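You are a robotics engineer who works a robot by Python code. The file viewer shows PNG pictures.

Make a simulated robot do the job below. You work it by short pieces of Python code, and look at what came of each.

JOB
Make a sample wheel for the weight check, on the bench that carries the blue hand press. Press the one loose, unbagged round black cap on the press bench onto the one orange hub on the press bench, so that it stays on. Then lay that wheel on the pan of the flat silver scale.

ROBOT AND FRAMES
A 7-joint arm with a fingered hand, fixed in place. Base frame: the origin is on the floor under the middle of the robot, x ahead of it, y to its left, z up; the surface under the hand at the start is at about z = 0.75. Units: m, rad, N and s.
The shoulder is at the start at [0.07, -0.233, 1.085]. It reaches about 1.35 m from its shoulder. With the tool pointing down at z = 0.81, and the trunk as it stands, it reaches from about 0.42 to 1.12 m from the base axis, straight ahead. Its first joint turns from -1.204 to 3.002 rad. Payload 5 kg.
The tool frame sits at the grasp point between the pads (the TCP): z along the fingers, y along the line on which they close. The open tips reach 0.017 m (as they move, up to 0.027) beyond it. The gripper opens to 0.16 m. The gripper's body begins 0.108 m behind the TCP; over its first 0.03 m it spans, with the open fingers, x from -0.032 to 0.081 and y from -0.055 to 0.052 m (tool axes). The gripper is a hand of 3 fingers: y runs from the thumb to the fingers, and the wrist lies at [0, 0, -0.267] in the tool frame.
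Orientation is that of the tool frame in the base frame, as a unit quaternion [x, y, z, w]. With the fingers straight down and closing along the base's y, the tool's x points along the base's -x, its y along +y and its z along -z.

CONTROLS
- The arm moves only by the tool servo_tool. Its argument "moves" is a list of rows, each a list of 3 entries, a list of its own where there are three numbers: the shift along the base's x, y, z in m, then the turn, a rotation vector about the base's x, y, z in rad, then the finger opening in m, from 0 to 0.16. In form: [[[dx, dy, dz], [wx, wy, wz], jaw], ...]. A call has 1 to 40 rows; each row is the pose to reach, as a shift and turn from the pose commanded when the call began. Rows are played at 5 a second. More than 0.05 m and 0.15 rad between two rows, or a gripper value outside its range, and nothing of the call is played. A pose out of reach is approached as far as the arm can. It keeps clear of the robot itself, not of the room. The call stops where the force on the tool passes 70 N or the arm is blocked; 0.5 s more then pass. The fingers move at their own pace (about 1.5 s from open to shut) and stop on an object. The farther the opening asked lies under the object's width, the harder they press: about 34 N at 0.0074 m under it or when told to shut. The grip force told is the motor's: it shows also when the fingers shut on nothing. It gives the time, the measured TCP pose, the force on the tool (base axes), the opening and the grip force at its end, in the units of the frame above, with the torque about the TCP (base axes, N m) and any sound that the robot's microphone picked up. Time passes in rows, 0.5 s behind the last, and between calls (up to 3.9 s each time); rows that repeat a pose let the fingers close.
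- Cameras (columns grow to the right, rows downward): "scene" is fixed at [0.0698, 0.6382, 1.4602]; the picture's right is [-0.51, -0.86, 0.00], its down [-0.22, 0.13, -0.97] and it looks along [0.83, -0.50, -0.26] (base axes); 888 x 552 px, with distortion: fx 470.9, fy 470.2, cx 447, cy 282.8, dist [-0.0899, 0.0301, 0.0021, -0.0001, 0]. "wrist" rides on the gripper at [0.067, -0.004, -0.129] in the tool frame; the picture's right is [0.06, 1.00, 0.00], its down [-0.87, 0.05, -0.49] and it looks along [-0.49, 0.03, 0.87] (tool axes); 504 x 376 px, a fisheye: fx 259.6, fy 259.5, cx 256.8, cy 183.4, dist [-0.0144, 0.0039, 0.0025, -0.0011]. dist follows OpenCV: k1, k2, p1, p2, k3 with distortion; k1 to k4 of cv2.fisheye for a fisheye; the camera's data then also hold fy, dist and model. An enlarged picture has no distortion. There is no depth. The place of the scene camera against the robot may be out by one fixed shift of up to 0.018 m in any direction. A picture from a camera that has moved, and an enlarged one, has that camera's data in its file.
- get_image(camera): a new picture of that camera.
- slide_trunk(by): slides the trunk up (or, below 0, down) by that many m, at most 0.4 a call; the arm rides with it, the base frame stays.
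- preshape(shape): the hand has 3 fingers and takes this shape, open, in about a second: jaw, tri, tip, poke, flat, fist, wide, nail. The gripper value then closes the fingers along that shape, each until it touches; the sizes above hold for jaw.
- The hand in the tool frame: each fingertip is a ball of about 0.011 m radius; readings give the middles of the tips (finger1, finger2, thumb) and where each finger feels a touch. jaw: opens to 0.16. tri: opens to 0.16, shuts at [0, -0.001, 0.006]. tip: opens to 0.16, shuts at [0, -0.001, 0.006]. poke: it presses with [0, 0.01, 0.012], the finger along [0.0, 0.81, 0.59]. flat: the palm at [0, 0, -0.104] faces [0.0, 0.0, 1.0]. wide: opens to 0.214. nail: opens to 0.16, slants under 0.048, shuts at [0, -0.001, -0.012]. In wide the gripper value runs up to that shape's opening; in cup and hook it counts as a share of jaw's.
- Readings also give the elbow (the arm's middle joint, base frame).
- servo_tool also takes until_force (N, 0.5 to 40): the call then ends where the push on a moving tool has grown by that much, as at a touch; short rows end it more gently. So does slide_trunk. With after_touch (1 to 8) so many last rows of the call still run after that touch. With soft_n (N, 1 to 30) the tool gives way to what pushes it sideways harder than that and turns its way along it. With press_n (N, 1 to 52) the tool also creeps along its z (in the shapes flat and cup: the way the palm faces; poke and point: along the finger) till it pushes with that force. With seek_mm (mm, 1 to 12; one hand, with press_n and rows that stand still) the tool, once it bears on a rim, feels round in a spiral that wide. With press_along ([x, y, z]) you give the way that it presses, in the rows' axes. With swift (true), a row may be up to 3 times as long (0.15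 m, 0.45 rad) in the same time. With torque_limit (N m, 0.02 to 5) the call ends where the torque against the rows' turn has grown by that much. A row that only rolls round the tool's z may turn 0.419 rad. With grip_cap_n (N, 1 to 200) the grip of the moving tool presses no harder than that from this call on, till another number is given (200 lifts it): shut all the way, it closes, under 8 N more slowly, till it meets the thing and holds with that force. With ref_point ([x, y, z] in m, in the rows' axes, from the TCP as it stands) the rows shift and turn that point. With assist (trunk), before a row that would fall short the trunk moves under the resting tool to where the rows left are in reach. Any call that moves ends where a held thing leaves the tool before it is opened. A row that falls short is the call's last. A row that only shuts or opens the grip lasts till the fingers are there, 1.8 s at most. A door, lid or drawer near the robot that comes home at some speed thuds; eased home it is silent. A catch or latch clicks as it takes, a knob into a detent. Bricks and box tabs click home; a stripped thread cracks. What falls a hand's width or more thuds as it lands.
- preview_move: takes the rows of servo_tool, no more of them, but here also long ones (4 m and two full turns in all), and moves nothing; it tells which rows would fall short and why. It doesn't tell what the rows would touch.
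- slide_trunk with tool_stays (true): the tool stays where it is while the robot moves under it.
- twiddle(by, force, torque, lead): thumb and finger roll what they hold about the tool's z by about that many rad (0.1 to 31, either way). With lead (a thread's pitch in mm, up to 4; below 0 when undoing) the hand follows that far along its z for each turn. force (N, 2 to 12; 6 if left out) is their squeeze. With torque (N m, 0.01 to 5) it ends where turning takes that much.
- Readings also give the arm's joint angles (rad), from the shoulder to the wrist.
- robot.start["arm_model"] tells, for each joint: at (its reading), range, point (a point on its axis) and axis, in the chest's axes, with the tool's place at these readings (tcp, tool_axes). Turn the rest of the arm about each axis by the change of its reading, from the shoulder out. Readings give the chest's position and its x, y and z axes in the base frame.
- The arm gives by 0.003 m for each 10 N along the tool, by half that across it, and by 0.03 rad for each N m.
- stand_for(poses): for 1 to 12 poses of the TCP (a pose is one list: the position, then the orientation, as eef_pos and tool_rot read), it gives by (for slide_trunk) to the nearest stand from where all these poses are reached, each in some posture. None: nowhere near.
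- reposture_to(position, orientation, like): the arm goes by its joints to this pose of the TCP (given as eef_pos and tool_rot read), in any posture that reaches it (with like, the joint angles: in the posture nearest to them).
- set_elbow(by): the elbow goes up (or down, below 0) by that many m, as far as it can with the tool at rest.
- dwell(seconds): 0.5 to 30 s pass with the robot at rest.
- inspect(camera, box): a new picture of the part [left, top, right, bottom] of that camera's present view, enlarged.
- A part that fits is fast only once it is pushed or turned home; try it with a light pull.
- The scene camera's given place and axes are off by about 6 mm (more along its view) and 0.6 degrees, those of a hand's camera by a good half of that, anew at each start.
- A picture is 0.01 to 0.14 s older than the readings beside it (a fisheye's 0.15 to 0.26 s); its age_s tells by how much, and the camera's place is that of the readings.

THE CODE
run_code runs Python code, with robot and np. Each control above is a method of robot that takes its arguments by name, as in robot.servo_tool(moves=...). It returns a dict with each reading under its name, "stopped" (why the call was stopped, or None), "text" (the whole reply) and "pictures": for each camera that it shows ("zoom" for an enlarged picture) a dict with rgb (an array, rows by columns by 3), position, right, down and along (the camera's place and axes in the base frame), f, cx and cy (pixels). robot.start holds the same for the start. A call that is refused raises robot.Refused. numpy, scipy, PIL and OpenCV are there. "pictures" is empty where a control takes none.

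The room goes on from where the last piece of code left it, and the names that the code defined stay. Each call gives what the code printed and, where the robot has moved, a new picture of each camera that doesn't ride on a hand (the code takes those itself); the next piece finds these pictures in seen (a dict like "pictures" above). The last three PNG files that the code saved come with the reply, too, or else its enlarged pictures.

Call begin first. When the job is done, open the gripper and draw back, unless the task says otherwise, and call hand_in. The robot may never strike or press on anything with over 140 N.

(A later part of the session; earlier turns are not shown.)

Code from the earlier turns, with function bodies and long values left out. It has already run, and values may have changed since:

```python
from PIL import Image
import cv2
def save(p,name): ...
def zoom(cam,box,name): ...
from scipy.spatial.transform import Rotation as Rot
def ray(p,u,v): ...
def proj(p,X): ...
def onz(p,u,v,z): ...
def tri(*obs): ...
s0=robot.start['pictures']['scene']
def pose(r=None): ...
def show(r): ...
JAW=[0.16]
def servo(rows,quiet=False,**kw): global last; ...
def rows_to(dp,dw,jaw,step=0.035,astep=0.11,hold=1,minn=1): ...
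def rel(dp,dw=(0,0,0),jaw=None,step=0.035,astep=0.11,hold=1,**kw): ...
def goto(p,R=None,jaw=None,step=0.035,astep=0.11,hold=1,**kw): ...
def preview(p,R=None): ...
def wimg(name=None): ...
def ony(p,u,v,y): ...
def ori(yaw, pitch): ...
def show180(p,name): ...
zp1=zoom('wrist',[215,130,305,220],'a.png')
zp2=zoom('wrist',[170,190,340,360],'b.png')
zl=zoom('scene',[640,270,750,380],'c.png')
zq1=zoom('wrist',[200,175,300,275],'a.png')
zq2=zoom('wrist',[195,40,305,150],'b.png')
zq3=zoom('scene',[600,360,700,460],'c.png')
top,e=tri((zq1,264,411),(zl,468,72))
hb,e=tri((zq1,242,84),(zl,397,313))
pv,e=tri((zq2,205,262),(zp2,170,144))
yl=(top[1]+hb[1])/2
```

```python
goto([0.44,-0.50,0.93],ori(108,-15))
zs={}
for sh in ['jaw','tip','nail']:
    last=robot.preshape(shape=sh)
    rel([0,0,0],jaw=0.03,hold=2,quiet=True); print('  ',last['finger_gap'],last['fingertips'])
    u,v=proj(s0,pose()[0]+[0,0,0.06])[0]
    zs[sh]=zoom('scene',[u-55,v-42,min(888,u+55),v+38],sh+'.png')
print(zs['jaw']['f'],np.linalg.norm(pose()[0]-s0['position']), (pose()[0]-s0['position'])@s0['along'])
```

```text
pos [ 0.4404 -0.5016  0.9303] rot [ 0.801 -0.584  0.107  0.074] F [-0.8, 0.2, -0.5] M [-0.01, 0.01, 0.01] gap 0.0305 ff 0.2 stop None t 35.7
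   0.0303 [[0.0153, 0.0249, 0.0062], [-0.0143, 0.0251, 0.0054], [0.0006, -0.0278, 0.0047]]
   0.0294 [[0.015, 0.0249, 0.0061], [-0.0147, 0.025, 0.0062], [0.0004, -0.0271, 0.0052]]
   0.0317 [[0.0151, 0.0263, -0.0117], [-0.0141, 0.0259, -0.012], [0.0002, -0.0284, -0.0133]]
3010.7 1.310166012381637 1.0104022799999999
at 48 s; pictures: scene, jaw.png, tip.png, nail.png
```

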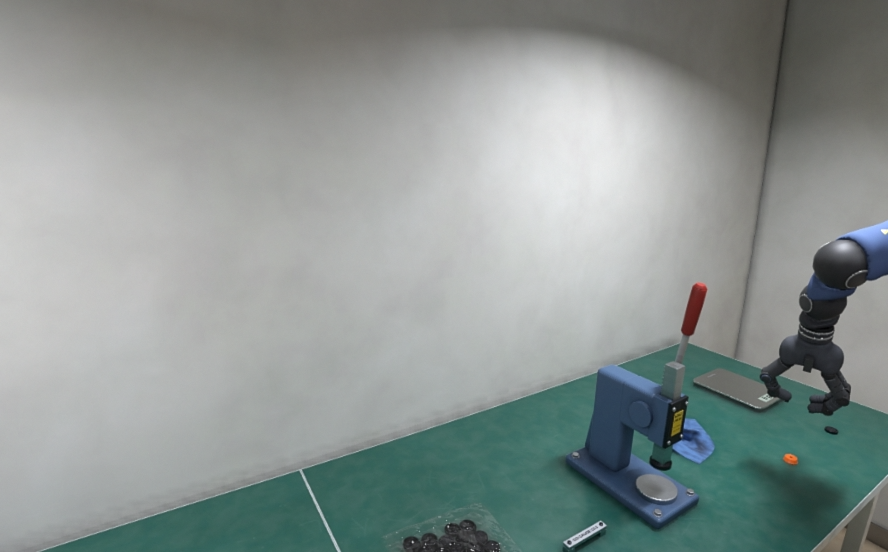

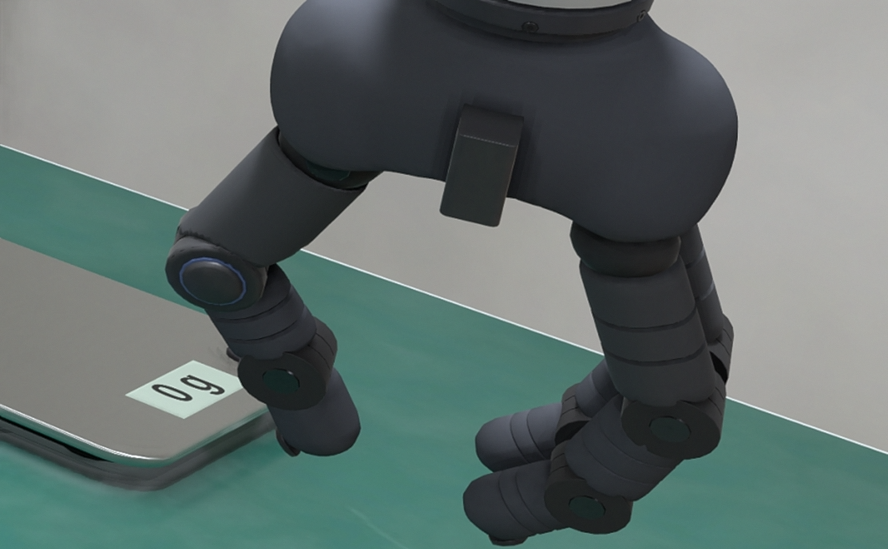

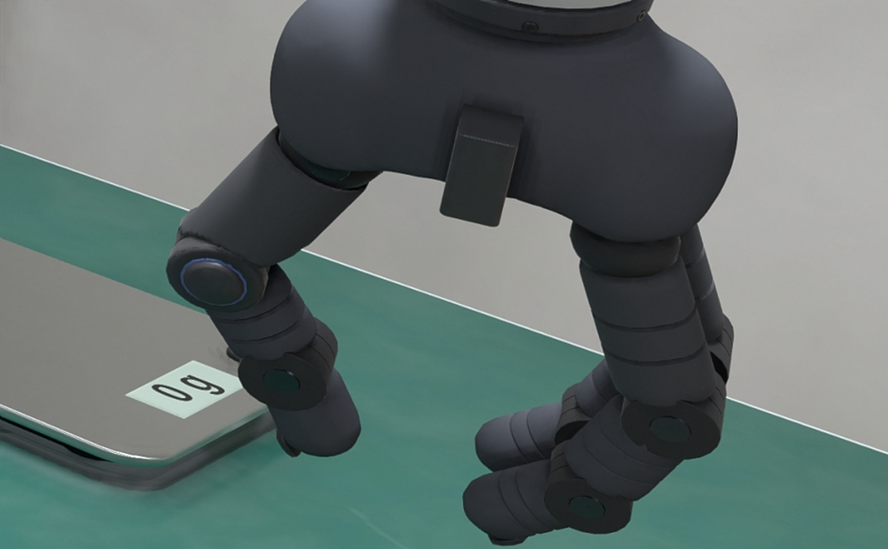

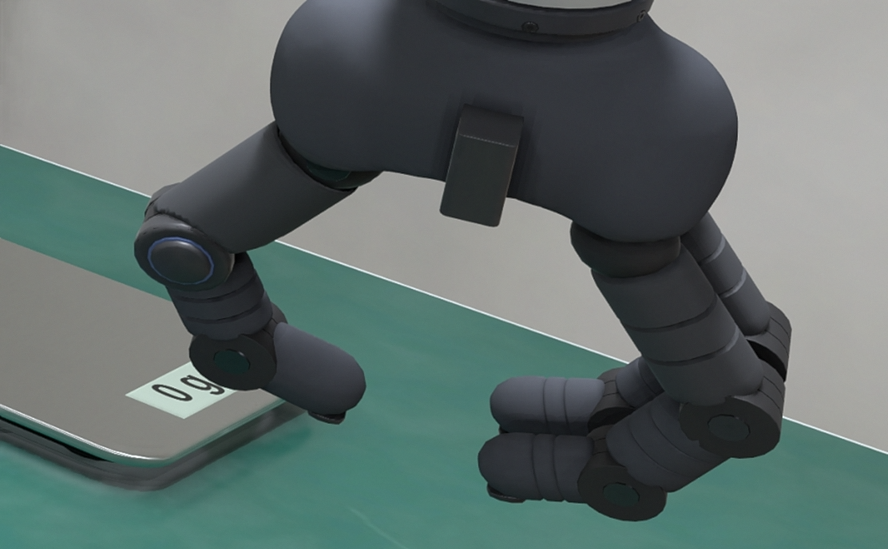

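```python
last=robot.preshape(shape='jaw')
AL=np.degrees(np.arctan2(0.015,0.051))
def pori(yaw,pitch): return ori(yaw,pitch)*Rot.from_euler('z',AL,degrees=True)
PC=np.array([0.0075,-0.001,0.0055])
def pp(c,R): return np.array(c)-R.apply(PC)
def P7(p,R): return [float(x) for x in list(p)+list(R.as_quat())]
R=pori(0,42)
for nm,c in [('anvil',[.549,-.169,.80]),('hub',[.452,-.567,.762]),('cap',[.45,-.80,.762])]:
    print(nm,robot.stand_for(poses=[P7(pp(c,R),R)])['text'])
rel([0,0,0],jaw=0.10,quiet=True)
HUB=np.array([.452,-.567,.756])
views=[]
def look(X,half=36,name=None):
    p=wimg(); u,v=proj(p,X)[0]
    z=robot.inspect(camera='wrist',box=[u-half,v-half,u+half,v+half])['pictures']['zoom']
    z['tcp']=pose()
    if name: save(z,name)
    return z
for k,(yw,pt) in enumerate([(108,-15),(50,0),(0,0)]):
    goto([0.45,-0.567,0.82],ori(yw,pt),hold=3)
    views.append(look(HUB,name='abc'[k]+'.png'))
```

```text
anvil by: 0.2
hub by: 0.0
cap by: 0.0
pos [ 0.4484 -0.5669  0.8187] rot [ 0.804 -0.58   0.106  0.078] F [0.6, -0.5, 0.0] M [0.0, 0.01, -0.01] gap 0.0978 ff 0.1 stop None t 51.9
pos [ 0.4526 -0.5649  0.8207] rot [-0.421  0.907  0.001  0.   ] F [-0.2, 0.4, -0.2] M [-0.02, 0.0, 0.0] gap 0.0978 ff 0.0 stop None t 54.6
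pos [ 0.4483 -0.5674  0.8215] rot [-0.003  1.     0.002 -0.002] F [-1.2, -0.8, 0.2] M [0.01, 0.0, 0.01] gap 0.0978 ff 0.0 stop None t 56.9
at 57 s; pictures: scene, a.png, b.png, c.png
```

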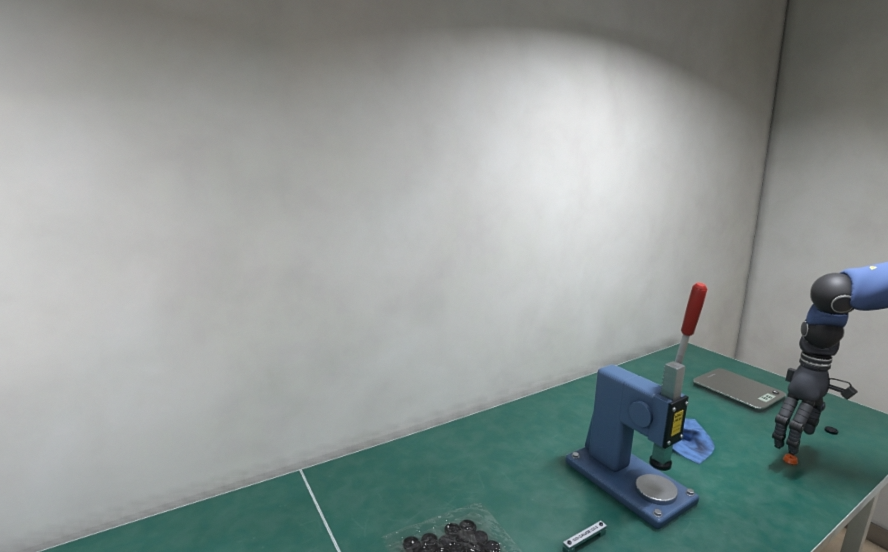

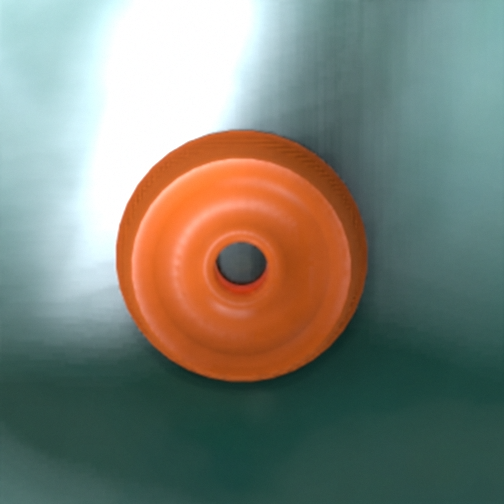

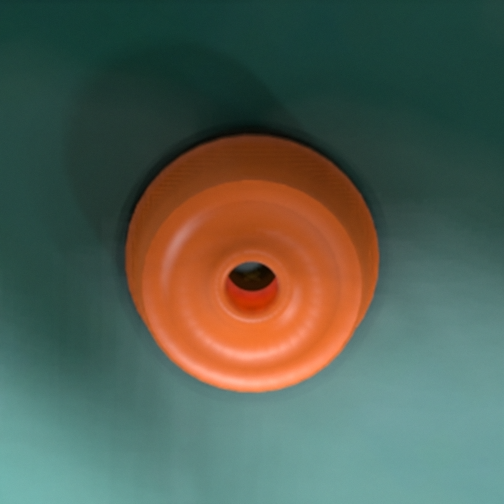

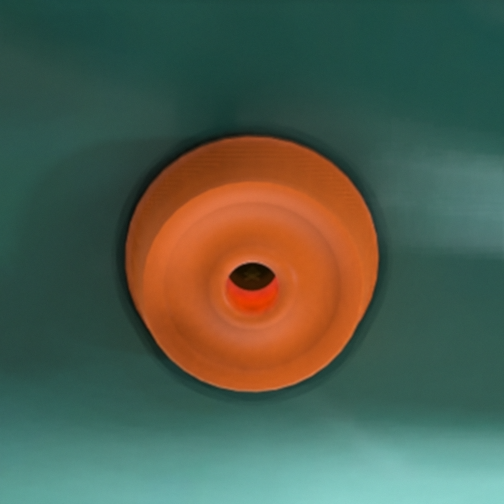

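```python
last=robot.slide_trunk(by=0.22,tool_stays=True); show(last); print(last['joint angles'],last['elbow'])
goto([0.45,-0.567,0.82],ori(-60,0),hold=3); views.append(look(HUB))
goto([0.45,-0.567,0.88],ori(0,10),hold=3); views.append(look(HUB))
R=pori(0,42)
p=pp([.452,-.567,.80],R); preview(p,R)
goto(p,R,hold=3); views.append(look(HUB,name='b.png'))
print(last['joint angles'],last['elbow'],last['fingertips'])
wimg('a.png');
```

```text
pos [ 0.4487 -0.567   0.8201] rot [-0.004  1.     0.002 -0.002] F [0.8, -0.7, 0.3] M [0.02, 0.01, 0.04] gap 0.0978 ff 0.0 stop None t 60.6
[-0.403, 1.745, -0.045, 2.208, -1.112, -0.129, 0.632] [0.1406, -0.7879, 1.3764]
pos [ 0.4487 -0.5684  0.8202] rot [ 0.504  0.864  0.    -0.003] F [0.0, 0.1, -0.1] M [0.04, -0.01, -0.03] gap 0.0978 ff 0.1 stop None t 63.3
pos [ 0.4509 -0.5679  0.88  ] rot [ 0.     0.996 -0.001  0.089] F [0.9, 0.0, 0.2] M [-0.01, -0.04, -0.01] gap 0.0978 ff 0.0 stop None t 66.0
every row is in reach
fingertips at the last pose, as now bent (base frame): [[0.46, -0.505, 0.806], [0.481, -0.513, 0.826], [0.444, -0.626, 0.794]]
pos [ 0.4544 -0.566   0.809 ] rot [0.132 0.925 0.048 0.353] F [-1.1, 0.7, -0.7] M [-0.01, -0.01, -0.02] gap 0.0979 ff 0.1 stop None t 67.9
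[0.178, 1.854, -1.283, 2.361, 0.319, -0.529, 0.197] [0.0593, -0.7809, 1.4236] [[0.016, 0.0605, 0.0065], [-0.0151, 0.0605, 0.0065], [-0.0008, -0.0622, 0.0044]]
at 68 s; pictures: scene, b.png, a.png
```

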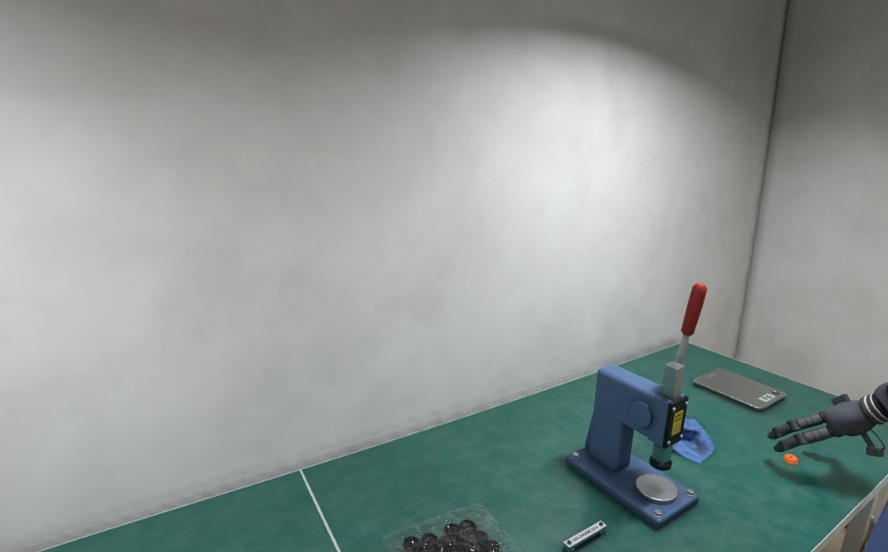

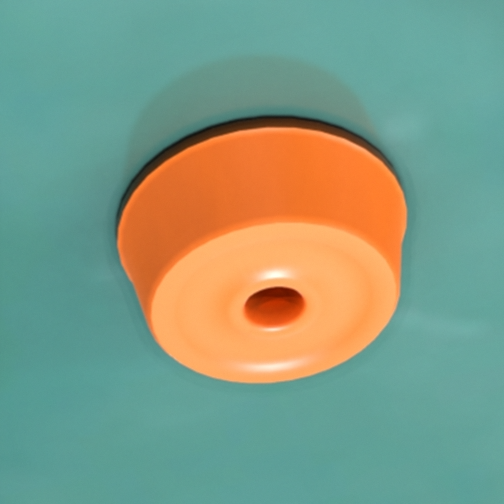

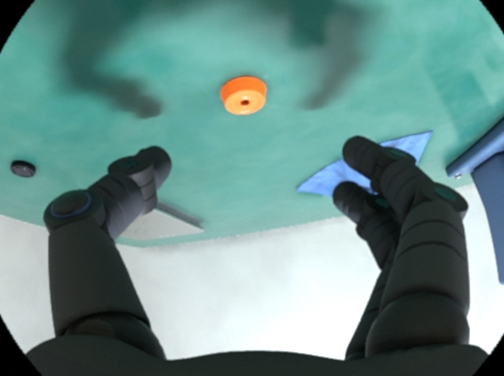

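```python
from scipy.optimize import least_squares
PHI=np.linspace(0,2*np.pi,36,endpoint=False); DIRS=np.stack([np.cos(PHI),np.sin(PHI)],1)
def orange_mask(p):
    a=p['rgb'].astype(int); m=((a[...,0]-a[...,1]>20)&(a[...,0]>70)&(a[...,0]-a[...,2]>35)).astype(np.uint8)
    m=cv2.morphologyEx(m,cv2.MORPH_OPEN,np.ones((3,3),np.uint8))
    n,l,st,_=cv2.connectedComponentsWithStats(m); k=1+np.argmax(st[1:,4]); return l==k
def support(m):
    v,u=np.nonzero(m); return (np.stack([u,v],1)@DIRS.T).max(0)+0.3
TH=np.linspace(0,2*np.pi,120,endpoint=False)
def circ(c,r,z): return np.stack([c[0]+r*np.cos(TH),c[1]+r*np.sin(TH),np.full_like(TH,z)],1)
def corr(p,cal):
    if 'tcp' not in p: return p
    q=dict(p); Rt=p['tcp'][1]
    q['position']=p['position']+Rt.apply(cal[:3]); D=Rot.from_rotvec(Rt.apply(cal[3:6]))
    for k in('right','down','along'): q[k]=D.apply(p[k])
    return q
sups=[support(orange_mask(v)) for v in views]
def res(x):
    out=[]
    M=np.vstack([circ(x[:2],x[3],x[2]),circ(x[:2],x[4],x[2]+x[5])])
    for v,s in zip(views,sups):
        out.append((proj(corr(v,x[6:12]),M)@DIRS.T).max(0)-s)
    out.append(x[6:9]/0.003*6); out.append(x[9:12]/0.006*6)
    return np.concatenate(out)
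f=least_squares(res,np.r_[.452,-.567,.751,.015,.0127,.01,np.zeros(6)],x_scale=0.001)
print(f.x*1000); r=res(f.x)[:-6].reshape(len(views),-1); print(np.sqrt((r**2).mean(1)))
CAL=f.x[6:12].copy()
```

```text
[ 452.6744 -566.1655  751.734    14.8651   13.0218    8.761    -0.4903
   -0.6126    4.4507   -0.6413   -4.3264  -13.1103]
[1.6595 2.1544 4.2512 1.7229 1.5335 1.9912]
at 68 s; pictures: none, as the robot has not moved
```

```python
def tips(r=None):
    r=r or last; p,R=pose(r); return p+R.apply(np.array(r['fingertips']))
def settle(p,R,tol=0.0006,n=2,jaw=None):
    for i in range(n):
        p0,R0=pose()
        if np.linalg.norm(p0-p)<tol and (R*R0.inv()).magnitude()<0.006: break
        goto(p,R,jaw=jaw,hold=2,quiet=True)
    show(last)
HUB=np.array([.4527,-.5662,.756])
R=pori(0,42)
goto(pp([.4527,-.5662,.785],R),R,jaw=0.04,hold=3)
settle(pp([.4527,-.5662,.785],R),R)
print(tips())
rel([0,0,-0.028],step=0.003,hold=0,until_force=2.5)
print(last['text']); print(tips())
wimg('a.png'); look(HUB,70,'b.png'); zoom('scene',[760,425,840,480],'c.png');
```

```text
pos [ 0.4541 -0.568   0.7942] rot [0.133 0.924 0.052 0.356] F [-0.1, 0.2, 0.7] M [0.0, -0.01, -0.01] gap 0.0441 ff 4.1 stop None t 69.2
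pos [ 0.4545 -0.5675  0.7938] rot [0.133 0.924 0.052 0.356] F [0.1, 0.3, 0.0] M [-0.03, 0.0, -0.02] gap 0.0393 ff 0.1 stop None t 69.9
[[ 0.4539 -0.5344  0.7859]
 [ 0.4749 -0.544   0.8047]
 [ 0.4513 -0.5987  0.7834]]
pos [ 0.456  -0.5676  0.7745] rot [0.133 0.924 0.052 0.356] F [0.6, -0.1, 0.5] M [-0.04, 0.0, -0.03] gap 0.0396 ff 0.1 stop stopped in row 9: the force on the tool changed by as much as was asked; the commanded pose now lies on the row's line, as far along as the tool got t 72.2
time_s: 72.2
eef_pos: [0.456, -0.5676, 0.7745]
tool_rot: [0.133, 0.924, 0.052, 0.356]
wrist_force: [0.6, -0.1, 0.5]
moment: [-0.04, 0.0, -0.03]
finger_gap: 0.0396
finger_force: 0.1
shape: jaw
fingertips: [[0.0149, 0.0301, 0.0055], [-0.0149, 0.0289, 0.0056], [0.0001, -0.0326, 0.0055]]
touch: [-, -, [0.0071, -0.0363, 0.0191]]
joint angles: [0.164, 1.791, -1.302, 2.311, 0.356, -0.522, 0.162]
elbow: [0.0648, -0.7864, 1.3894]
joints allow a turn about the tool's z of: [2.793, -3.142]
trunk travel left (down, up): [-0.692, 0.248]
chest position: [0.0011, -0.0076, 1.3015]
chest axes: [[1.0, 0.0, -0.0013], [0.0, 1.0, 0.0062], [0.0013, -0.0062, 1.0]]
stopped in row 9: the force on the tool changed by as much as was asked; the commanded pose now lies on the row's line, as far along as the tool got
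[[ 0.4554 -0.5345  0.7666]
 [ 0.4764 -0.5441  0.7854]
 [ 0.4528 -0.5988  0.7641]]
at 72 s; pictures: scene, a.png, b.png, c.png
```

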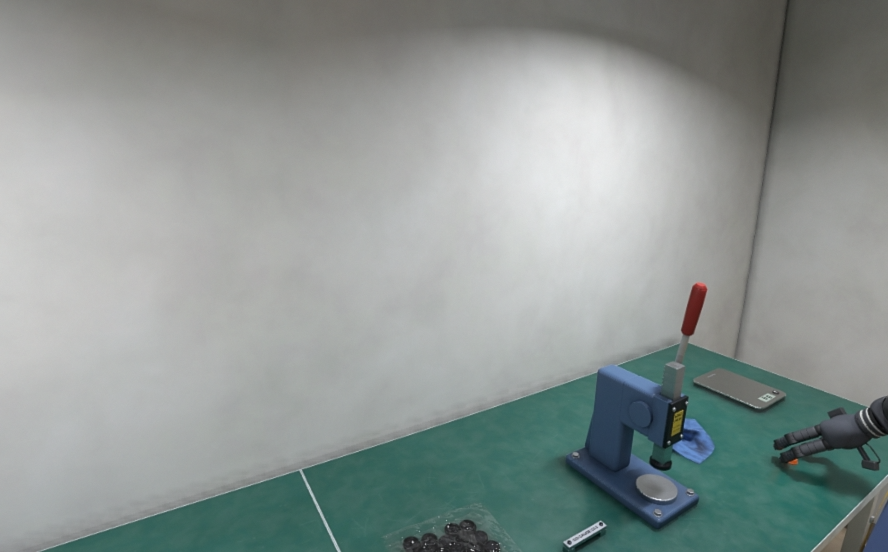

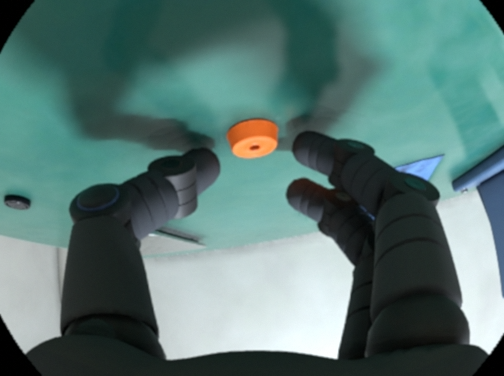

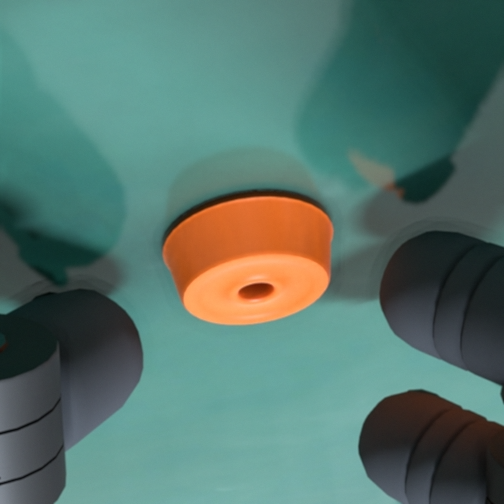

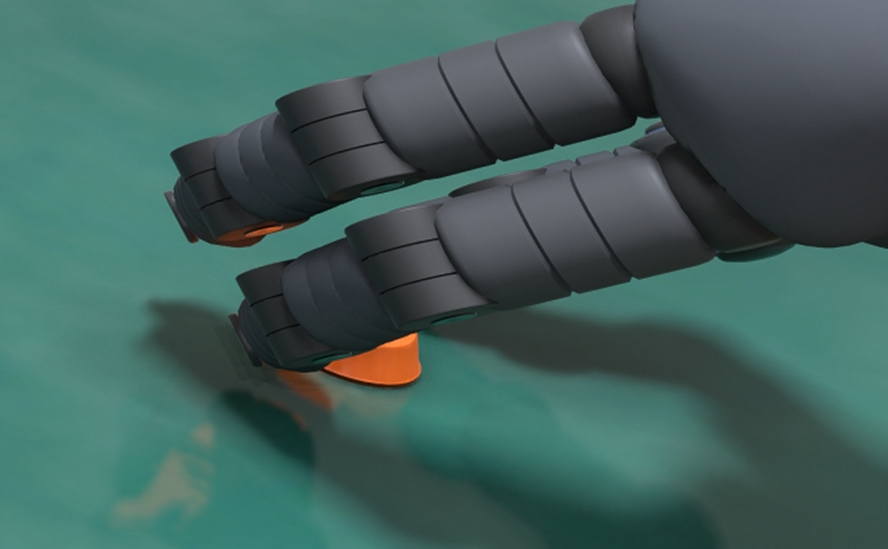

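```python
def touches(r=None):
    r=r or last; p,R=pose(r); out=[]
    for t in r.get('touch',[]) or []:
        out.append(None if (t is None or isinstance(t,str)) else p+R.apply(t))
    return out
print(last.get('touch')); 
try: print(touches())
except Exception as e: print(e)
rel([-0.0014,0.0003,0.0003],jaw=0.031,hold=3)
print(tips(),last.get('touch'))
rel([0,0,-0.004],step=0.001,hold=0,until_force=2)
print(tips(),last.get('touch'))
z=look(HUB,60)
def overlay(z,name,pts=None,balls=True):
    im=z['rgb'].copy(); q=corr(z,CAL)
    if balls:
        for t in tips():
            u,v=proj(q,t)[0]; rr=0.011*q['f']/((t-q['position'])@q['along'])
            cv2.circle(im,(int(u),int(v)),int(rr),(255,255,0),1)
    if pts is not None:
        for u,v in proj(q,pts): cv2.circle(im,(int(round(u)),int(round(v))),0,(0,255,255),-1)
    Image.fromarray(im).save(name)
def hubpts(c,z0): return np.vstack([circ(c,.01487,z0+.0017),circ(c,.013,z0+.0105)])
overlay(z,'a.png',hubpts(HUB,.75))
```

```text
[None, None, [0.0071, -0.0363, 0.0191]]
[None, None, array([ 0.4562, -0.6004,  0.7489])]
pos [ 0.4527 -0.568   0.7737] rot [0.133 0.924 0.052 0.356] F [-0.8, 0.3, 0.2] M [0.01, 0.02, -0.01] gap 0.0305 ff 0.0 stop None t 73.4
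[[ 0.4527 -0.5377  0.7638]
 [ 0.473  -0.5473  0.7836]
 [ 0.4507 -0.595   0.7643]] [None, None, [0.0072, -0.0324, 0.0188]]
pos [ 0.454  -0.5678  0.7744] rot [0.134 0.924 0.051 0.355] F [0.2, -0.7, 0.9] M [-0.07, 0.0, 0.0] gap 0.0306 ff 0.2 stop stopped in row 4: the force on the tool changed by as much as was asked; the commanded pose now lies on the row's line, as far along as the tool got t 74.7
[[ 0.4531 -0.5388  0.7653]
 [ 0.4743 -0.5471  0.7842]
 [ 0.4507 -0.5936  0.7665]] [None, None, [0.0073, -0.0312, 0.0187]]
at 75 s; pictures: scene, a.png
```

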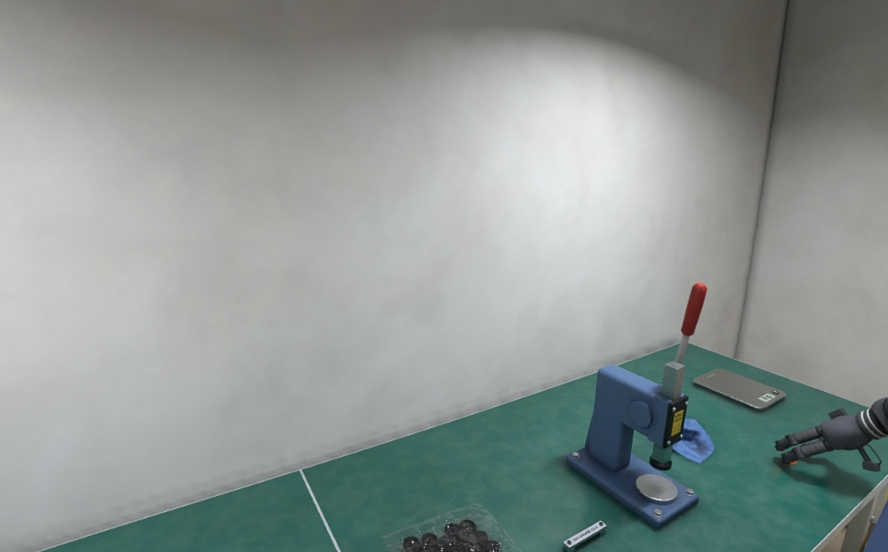

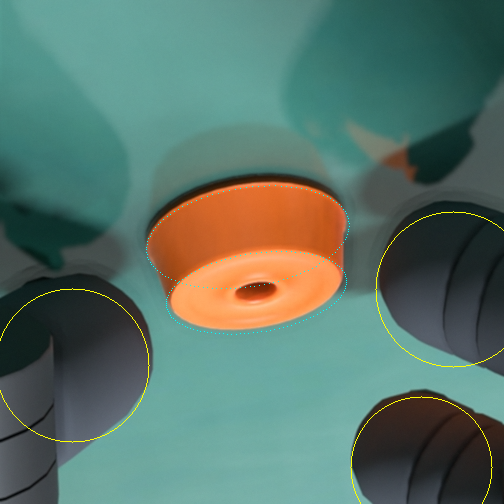

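```python
servo([[[0,0,0],[0,0,0],g] for g in (0.026,0.022,0.018,0.014,0.014,0.014,0.014)],grip_cap_n=6)
print(tips(),last.get('touch'))
z=look(HUB,60); overlay(z,'a.png',hubpts(HUB,.75))
rel([0,0,0.02],step=0.004,hold=2)
print(tips(),last.get('touch'))
z=look(HUB+[0,0,.02],60); overlay(z,'b.png',hubpts(HUB,.77))
zoom('scene',[760,425,840,480],'c.png');
```

```text
pos [ 0.4541 -0.5677  0.7742] rot [0.133 0.924 0.052 0.356] F [0.3, 0.7, 1.7] M [-0.01, -0.02, -0.05] gap 0.0168 ff 4.9 stop None t 77.0
[[ 0.4517 -0.5443  0.7641]
 [ 0.4713 -0.5574  0.783 ]
 [ 0.4534 -0.5846  0.7673]] [[0.0134, 0.0117, 0.0098], None, [0.0056, -0.0117, 0.0096]]
pos [ 0.4539 -0.5665  0.7816] rot [0.133 0.924 0.053 0.355] F [-0.5, -1.1, 0.0] M [0.03, 0.02, 0.02] gap 0.0138 ff 0.0 stop stopped in row 4: the held thing left the tool; the commanded pose is now the measured one t 78.2
[[ 0.4505 -0.546   0.7709]
 [ 0.4712 -0.5546  0.79  ]
 [ 0.4531 -0.584   0.7738]] None
at 78 s; pictures: scene, a.png, b.png, c.png
```

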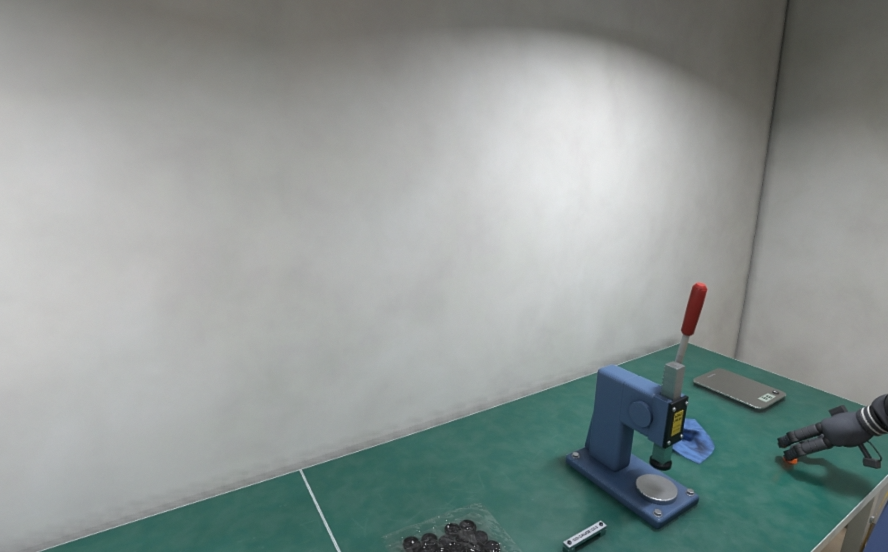

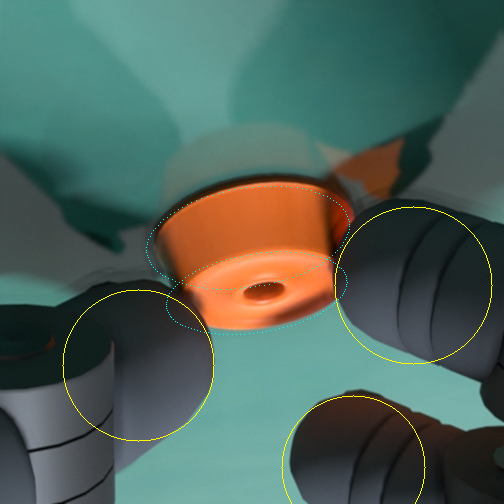

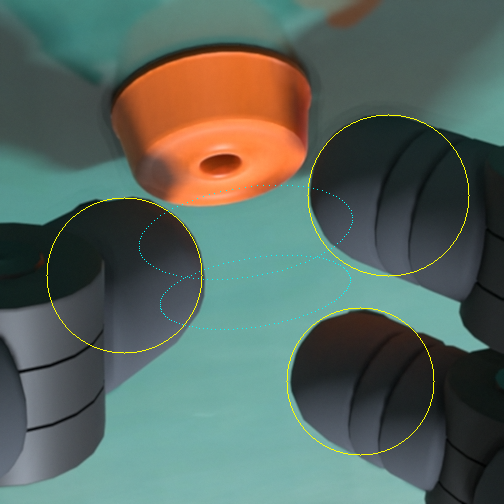

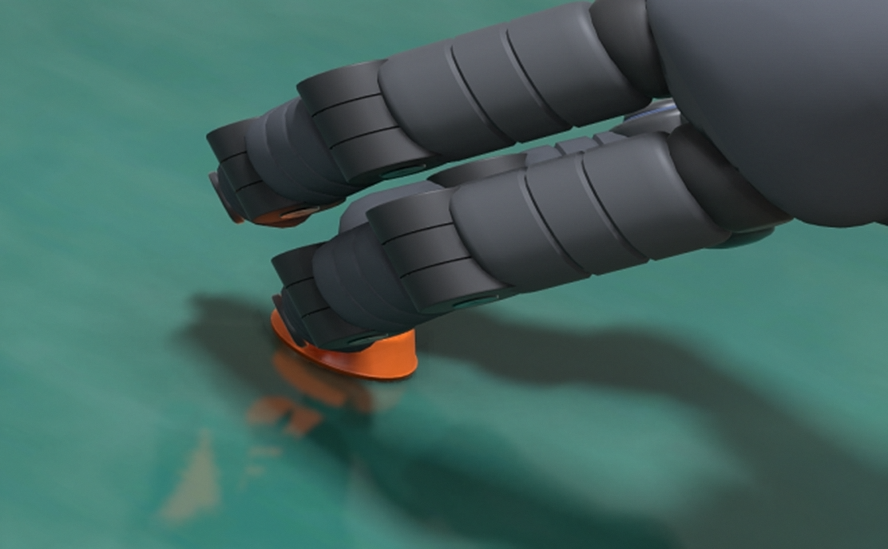

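```python
def fit_hub(zs,z0,c0):
    ss=[support(orange_mask(z)) for z in zs]
    def res(x):
        M=np.vstack([circ(x,.01487,z0+.0017),circ(x,.013,z0+.0105)])
        return np.concatenate([(proj(corr(z,CAL),M)@DIRS.T).max(0)-s for z,s in zip(zs,ss)])
    f=least_squares(res,np.array(c0[:2]),x_scale=0.001); return f.x,np.sqrt((f.fun**2).mean())
def avgpose(n=4):
    global last
    ps=[];ts=[]
    for i in range(n):
        last=robot.servo_tool(moves=[[[0,0,0],[0,0,0],JAW[0]]]); ps.append(last['eef_pos']); ts.append(tips())
    return np.mean(ps,0),np.mean(ts,0)
AL=20.0
R=pori(0,42)
rel([0,0,0.003],jaw=0.03,hold=2)
goto(pose()[0],R,hold=2)
print(avgpose())
z=look(HUB,60); print(fit_hub([z],.75,HUB))
```

```text
pos [ 0.4533 -0.5672  0.7854] rot [0.134 0.924 0.052 0.355] F [-0.8, 0.7, 0.2] M [0.04, -0.02, -0.04] gap 0.0292 ff 0.1 stop None t 78.9
pos [ 0.4527 -0.5665  0.7859] rot [0.16  0.919 0.062 0.355] F [0.0, -1.6, 0.2] M [0.01, 0.0, -0.02] gap 0.0293 ff 0.0 stop None t 79.9
(array([ 0.4527, -0.5665,  0.7859]), array([[ 0.4522, -0.5374,  0.7781],
       [ 0.4729, -0.5473,  0.7961],
       [ 0.4491, -0.5914,  0.7765]]))
(array([ 0.4536, -0.5692]), np.float64(1.0135679581587982))
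at 81 s; pictures: scene, 119_zoom.png
```

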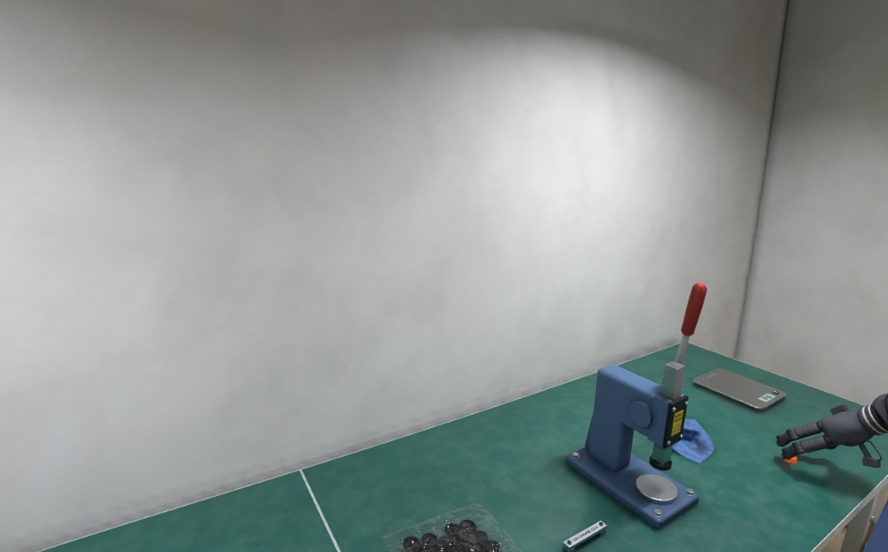

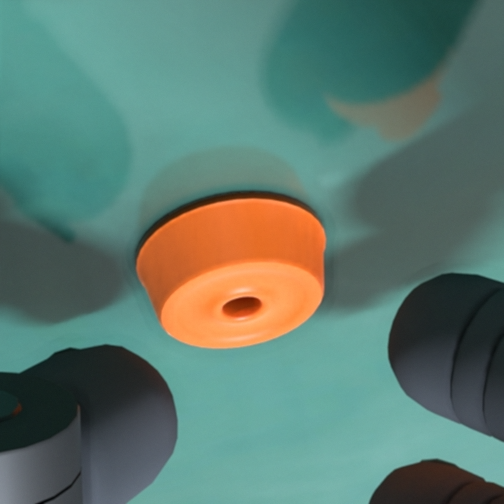

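```python
def pc(): p,R=pose(); return p+R.apply(PC)
c,_=fit_hub([z],.75,HUB); HUB[:2]=c
d=HUB-pc(); d[2]=0; print(d,pc())
rel(d,jaw=0.026,hold=3)
rel([0,0,-0.016],step=0.002,hold=0,until_force=4)
print(tips(),touches())
servo([[[0,0,0],[0,0,0],JAW[0]]]*5,press_n=4,press_along=[0,0,-1])
print(tips(),touches(),pc())
z=look(HUB,60); overlay(z,'a.png',hubpts(HUB,.75))
```

```text
[ 0.0026 -0.0043  0.    ] [ 0.4509 -0.5649  0.7769]
pos [ 0.4555 -0.5717  0.7849] rot [0.16  0.919 0.061 0.354] F [0.3, 0.0, -0.2] M [-0.02, -0.01, 0.01] gap 0.0249 ff 0.0 stop None t 82.1
pos [ 0.456  -0.5721  0.7745] rot [0.16  0.919 0.061 0.354] F [0.0, -0.2, -0.3] M [0.0, -0.01, -0.03] gap 0.026 ff 0.1 stop stopped in row 7: the force on the tool changed by as much as was asked; the commanded pose now lies on the row's line, as far along as the tool got t 84.0
[[ 0.4547 -0.5451  0.7656]
 [ 0.4758 -0.5558  0.7846]
 [ 0.4527 -0.5958  0.765 ]] []
pos [ 0.4555 -0.5715  0.7748] rot [0.16  0.919 0.06  0.355] F [1.6, -1.0, 4.7] M [-0.12, -0.05, 0.03] gap 0.026 ff 0.3 stop None t 85.2
[[ 0.4543 -0.5445  0.7659]
 [ 0.4753 -0.5552  0.7849]
 [ 0.4522 -0.5952  0.7654]] [None, None, array([ 0.4565, -0.5948,  0.7501])] [ 0.4537 -0.5699  0.7658]
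at 85 s; pictures: scene, a.png
```

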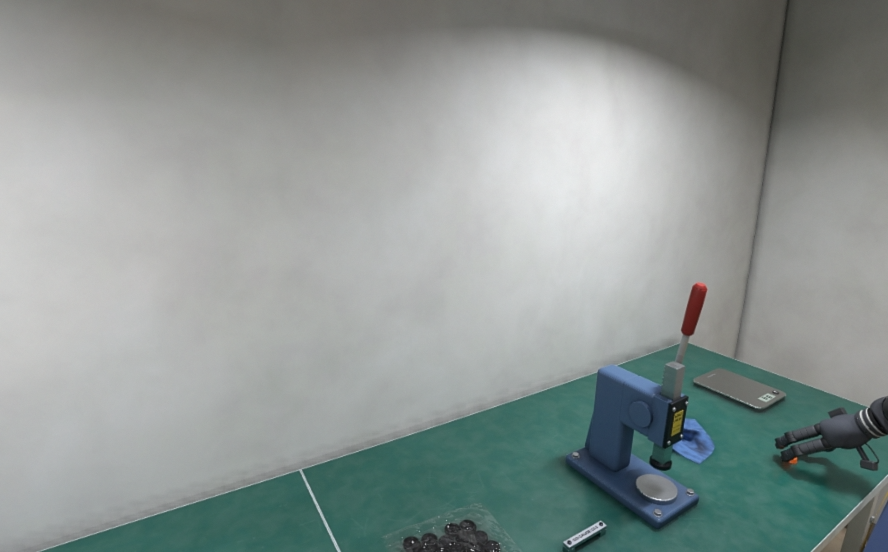

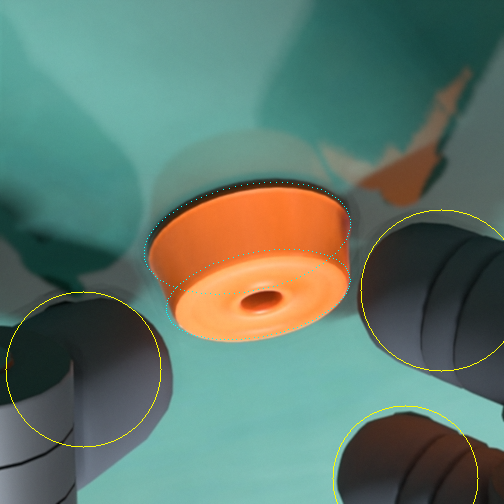

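```python
servo([[[0,0,0],[0,0,0],0.0]]*6,grip_cap_n=6,press_n=4,press_along=[0,0,-1])
print(tips(),touches(),last['fingertips'],last.get('touch'))
z=look(HUB,60); overlay(z,'a.png',hubpts(HUB,.75))
rel([0,0,0.012],step=0.003,hold=2)
print(tips(),last.get('touch'))
z=look(HUB+[0,0,.012],60); overlay(z,'b.png',hubpts(HUB,.762))
zoom('scene',[760,425,840,480],'c.png');
```

```text
pos [ 0.4561 -0.5723  0.7738] rot [0.161 0.919 0.062 0.355] F [-0.2, -0.1, 3.3] M [0.06, 0.0, -0.05] gap 0.0152 ff 6.4 stop None t 87.0
[[ 0.4549 -0.5481  0.7645]
 [ 0.4717 -0.5705  0.782 ]
 [ 0.454  -0.5908  0.7664]] [array([ 0.4543, -0.553 ,  0.7566]), None, array([ 0.4541, -0.5818,  0.7613])] [[0.0149, 0.0203, 0.0061], [-0.0154, 0.0075, 0.0044], [-0.0001, -0.0196, 0.0041]] [[0.0187, 0.0138, 0.0115], None, [0.0061, -0.0123, 0.0079]]
pos [ 0.4563 -0.5723  0.7826] rot [0.162 0.919 0.062 0.354] F [-0.2, 0.3, -0.1] M [-0.02, 0.01, -0.02] gap 0.0001 ff 0.0 stop stopped in row 5: the held thing left the tool; the commanded pose is now the measured one t 88.3
[[ 0.4532 -0.556   0.771 ]
 [ 0.4728 -0.5704  0.7881]
 [ 0.4559 -0.5845  0.776 ]] None
at 88 s; pictures: scene, a.png, b.png, c.png
```

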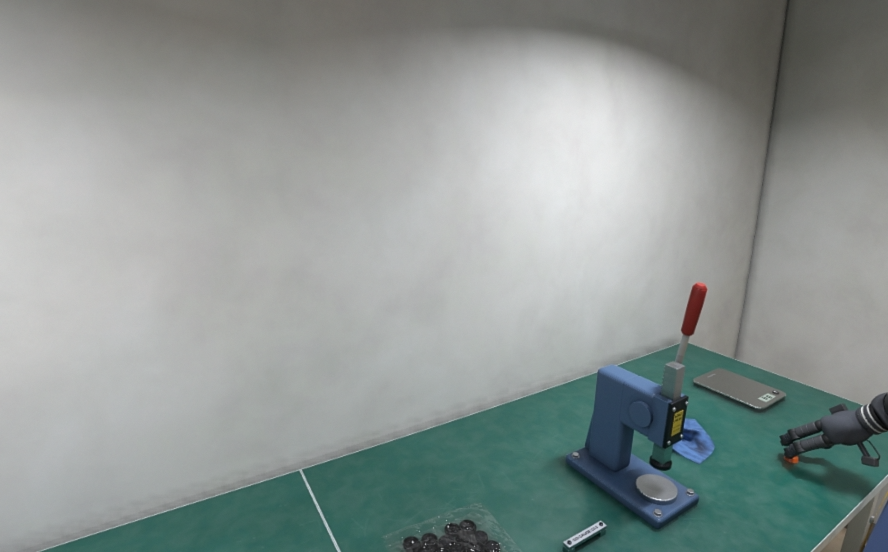

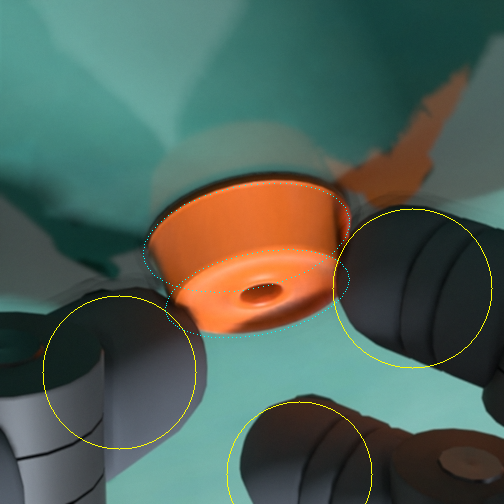

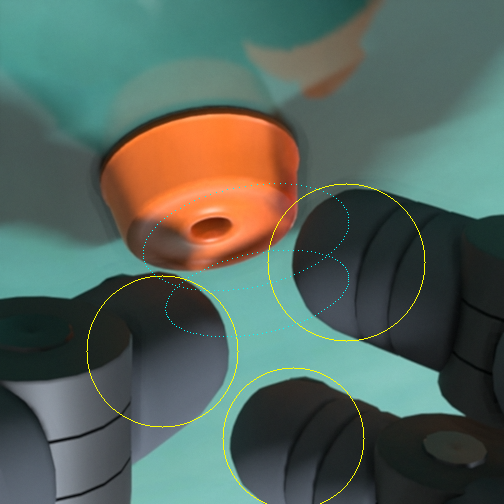

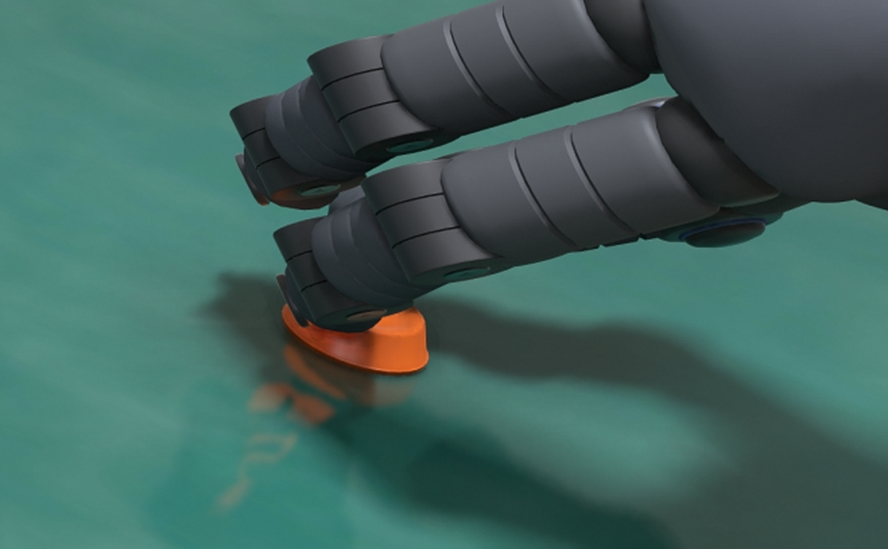

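```python
rel([0,0,0.035],jaw=0.0,hold=0,quiet=True)
last=robot.preshape(shape='nail')
rel([0,0,0],jaw=0.04,hold=4,grip_cap_n=200)
z=look(HUB,60); c,e=fit_hub([z],.75,HUB); print(c,e); HUB[:2]=c
goto([0.45,-0.66,0.80],ori(108,0),hold=2)
rel([0,0,-0.06],step=0.004,hold=0,until_force=3)
servo([[[0,0,0],[0,0,0],JAW[0]]]*8,press_n=8)
print(last['fingertips'],last.get('touch'),tips(),touches())
u,v=proj(s0,pose()[0]+[0,0,0.02])[0]
zoom('scene',[u-35,v-25,min(888,u+35),v+20],'a.png')
look(pose()[0]+[0,0,.01],70,'b.png');
```

```text
pos [ 0.4583 -0.5706  0.8164] rot [0.163 0.919 0.061 0.354] F [0.2, 0.8, 0.1] M [-0.01, -0.02, 0.02] gap 0.039 ff 0.0 stop None t 93.6
[ 0.4536 -0.5741] 0.7068926345835111
pos [ 0.4487 -0.6587  0.8019] rot [ 0.811 -0.586 -0.003  0.   ] F [0.7, 0.5, 1.4] M [0.01, 0.01, 0.0] gap 0.039 ff 0.0 stop None t 98.7
pos [ 0.4471 -0.6611  0.7488] rot [ 0.811 -0.586 -0.003  0.   ] F [1.0, -1.0, 0.0] M [0.04, 0.03, 0.0] gap 0.0391 ff 0.0 stop stopped in row 15: the force on the tool changed by as much as was asked; the commanded pose now lies on the row's line, as far along as the tool got t 102.2
pos [ 0.4471 -0.6608  0.7491] rot [ 0.81  -0.587 -0.003  0.002] F [-1.4, 0.4, 11.4] M [-0.07, 0.12, 0.0] gap 0.0391 ff 0.1 stop None t 104.0
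[[0.0152, 0.0311, -0.012], [-0.0157, 0.0294, -0.0106], [-0.0001, -0.0317, -0.0134]] [[0.0154, 0.0236, -0.0003], [-0.0142, 0.024, -0.0013], [-0.0002, -0.0324, -0.0014]] [[ 0.4224 -0.6849  0.7613]
 [ 0.4144 -0.655   0.7599]
 [ 0.4773 -0.6508  0.7623]] [array([ 0.4295, -0.6828,  0.7495]), array([ 0.4199, -0.6548,  0.7506]), array([ 0.4778, -0.6505,  0.7503])]
at 104 s; pictures: scene, a.png, b.png
```

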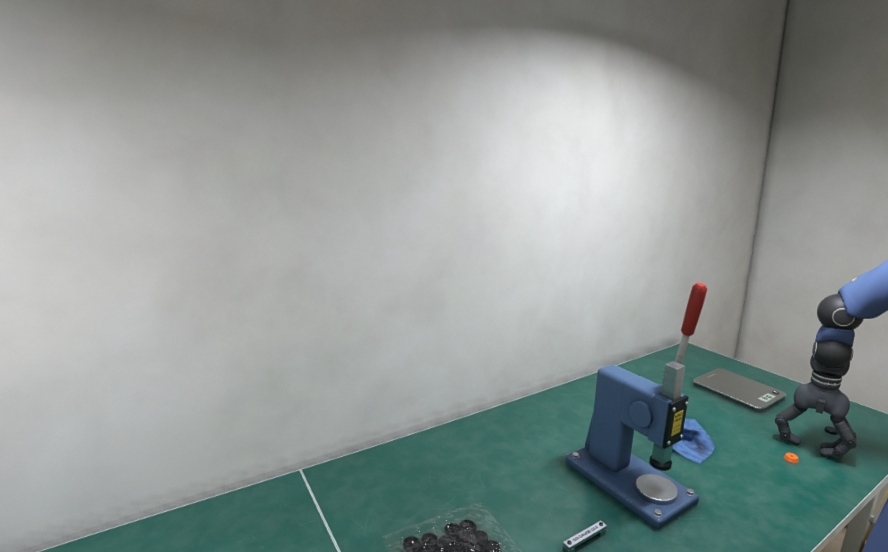

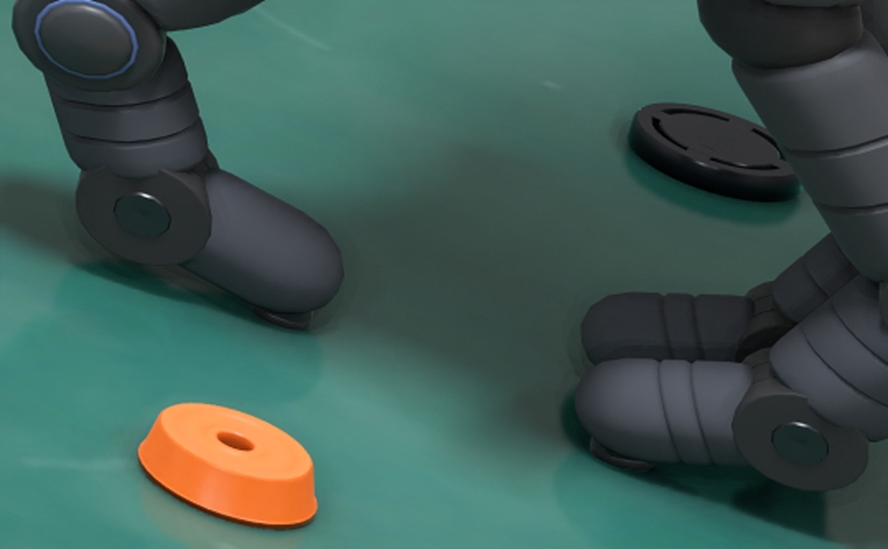

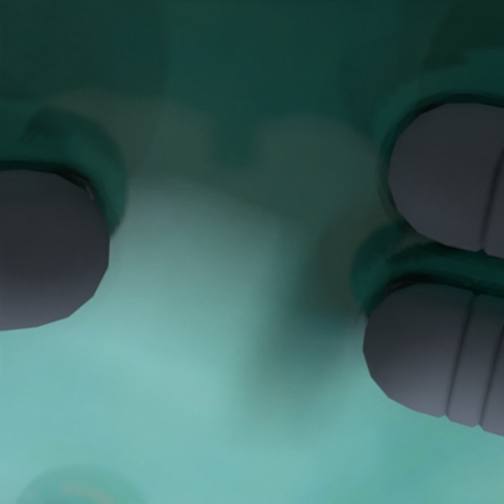

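```python
rel([0,0,0.07],step=0.02,quiet=True)
CAP=np.array([.450,-.801,.753])
goto([0.45,-0.801,0.80],ori(0,40),hold=3)
zc1=look(CAP,40,'a.png')
goto([0.45,-0.801,0.795],ori(0,0),hold=3)
zc2=look(CAP,40,'b.png')
def dark_mask(p,seed=None,thr=9):
    a=cv2.GaussianBlur(p['rgb'],(0,0),1.0).astype(int); m=((a[...,1]-a[...,0]<thr)&(a[...,0]-a[...,1]<15)).astype(np.uint8)
    m=cv2.morphologyEx(m,cv2.MORPH_OPEN,np.ones((5,5),np.uint8))
    n,l,st,ce=cv2.connectedComponentsWithStats(m); h,w_=m.shape
    if seed is None: seed=(w_//2,h//2)
    return l==l[int(seed[1]),int(seed[0])]
ss=[support(dark_mask(z)) for z in (zc1,zc2)]
def res(x):
    M=np.vstack([circ(x,x[3],x[2]),circ(x,x[3],x[2]+x[4])])
    return np.concatenate([(proj(corr(z,CAL),M)@DIRS.T).max(0)-s for z,s in zip((zc1,zc2),ss)])
f=least_squares(res,[.45,-.801,.75,.015,.006],x_scale=.001); print(f.x,np.sqrt((f.fun**2).mean()))
```

```text
pos [ 0.4508 -0.8013  0.799 ] rot [-0.001  0.94   0.     0.341] F [0.7, 0.2, -0.3] M [-0.01, 0.0, -0.02] gap 0.04 ff 0.0 stop None t 109.5
pos [ 0.4503 -0.8009  0.7938] rot [ 0.003  1.    -0.001  0.004] F [0.0, 0.3, 0.3] M [0.02, 0.0, -0.02] gap 0.04 ff 0.0 stop None t 111.7
[ 0.4504 -0.8013  0.7537  0.0142  0.0026] 6.3359630309339225
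at 112 s; pictures: scene, a.png, b.png
```

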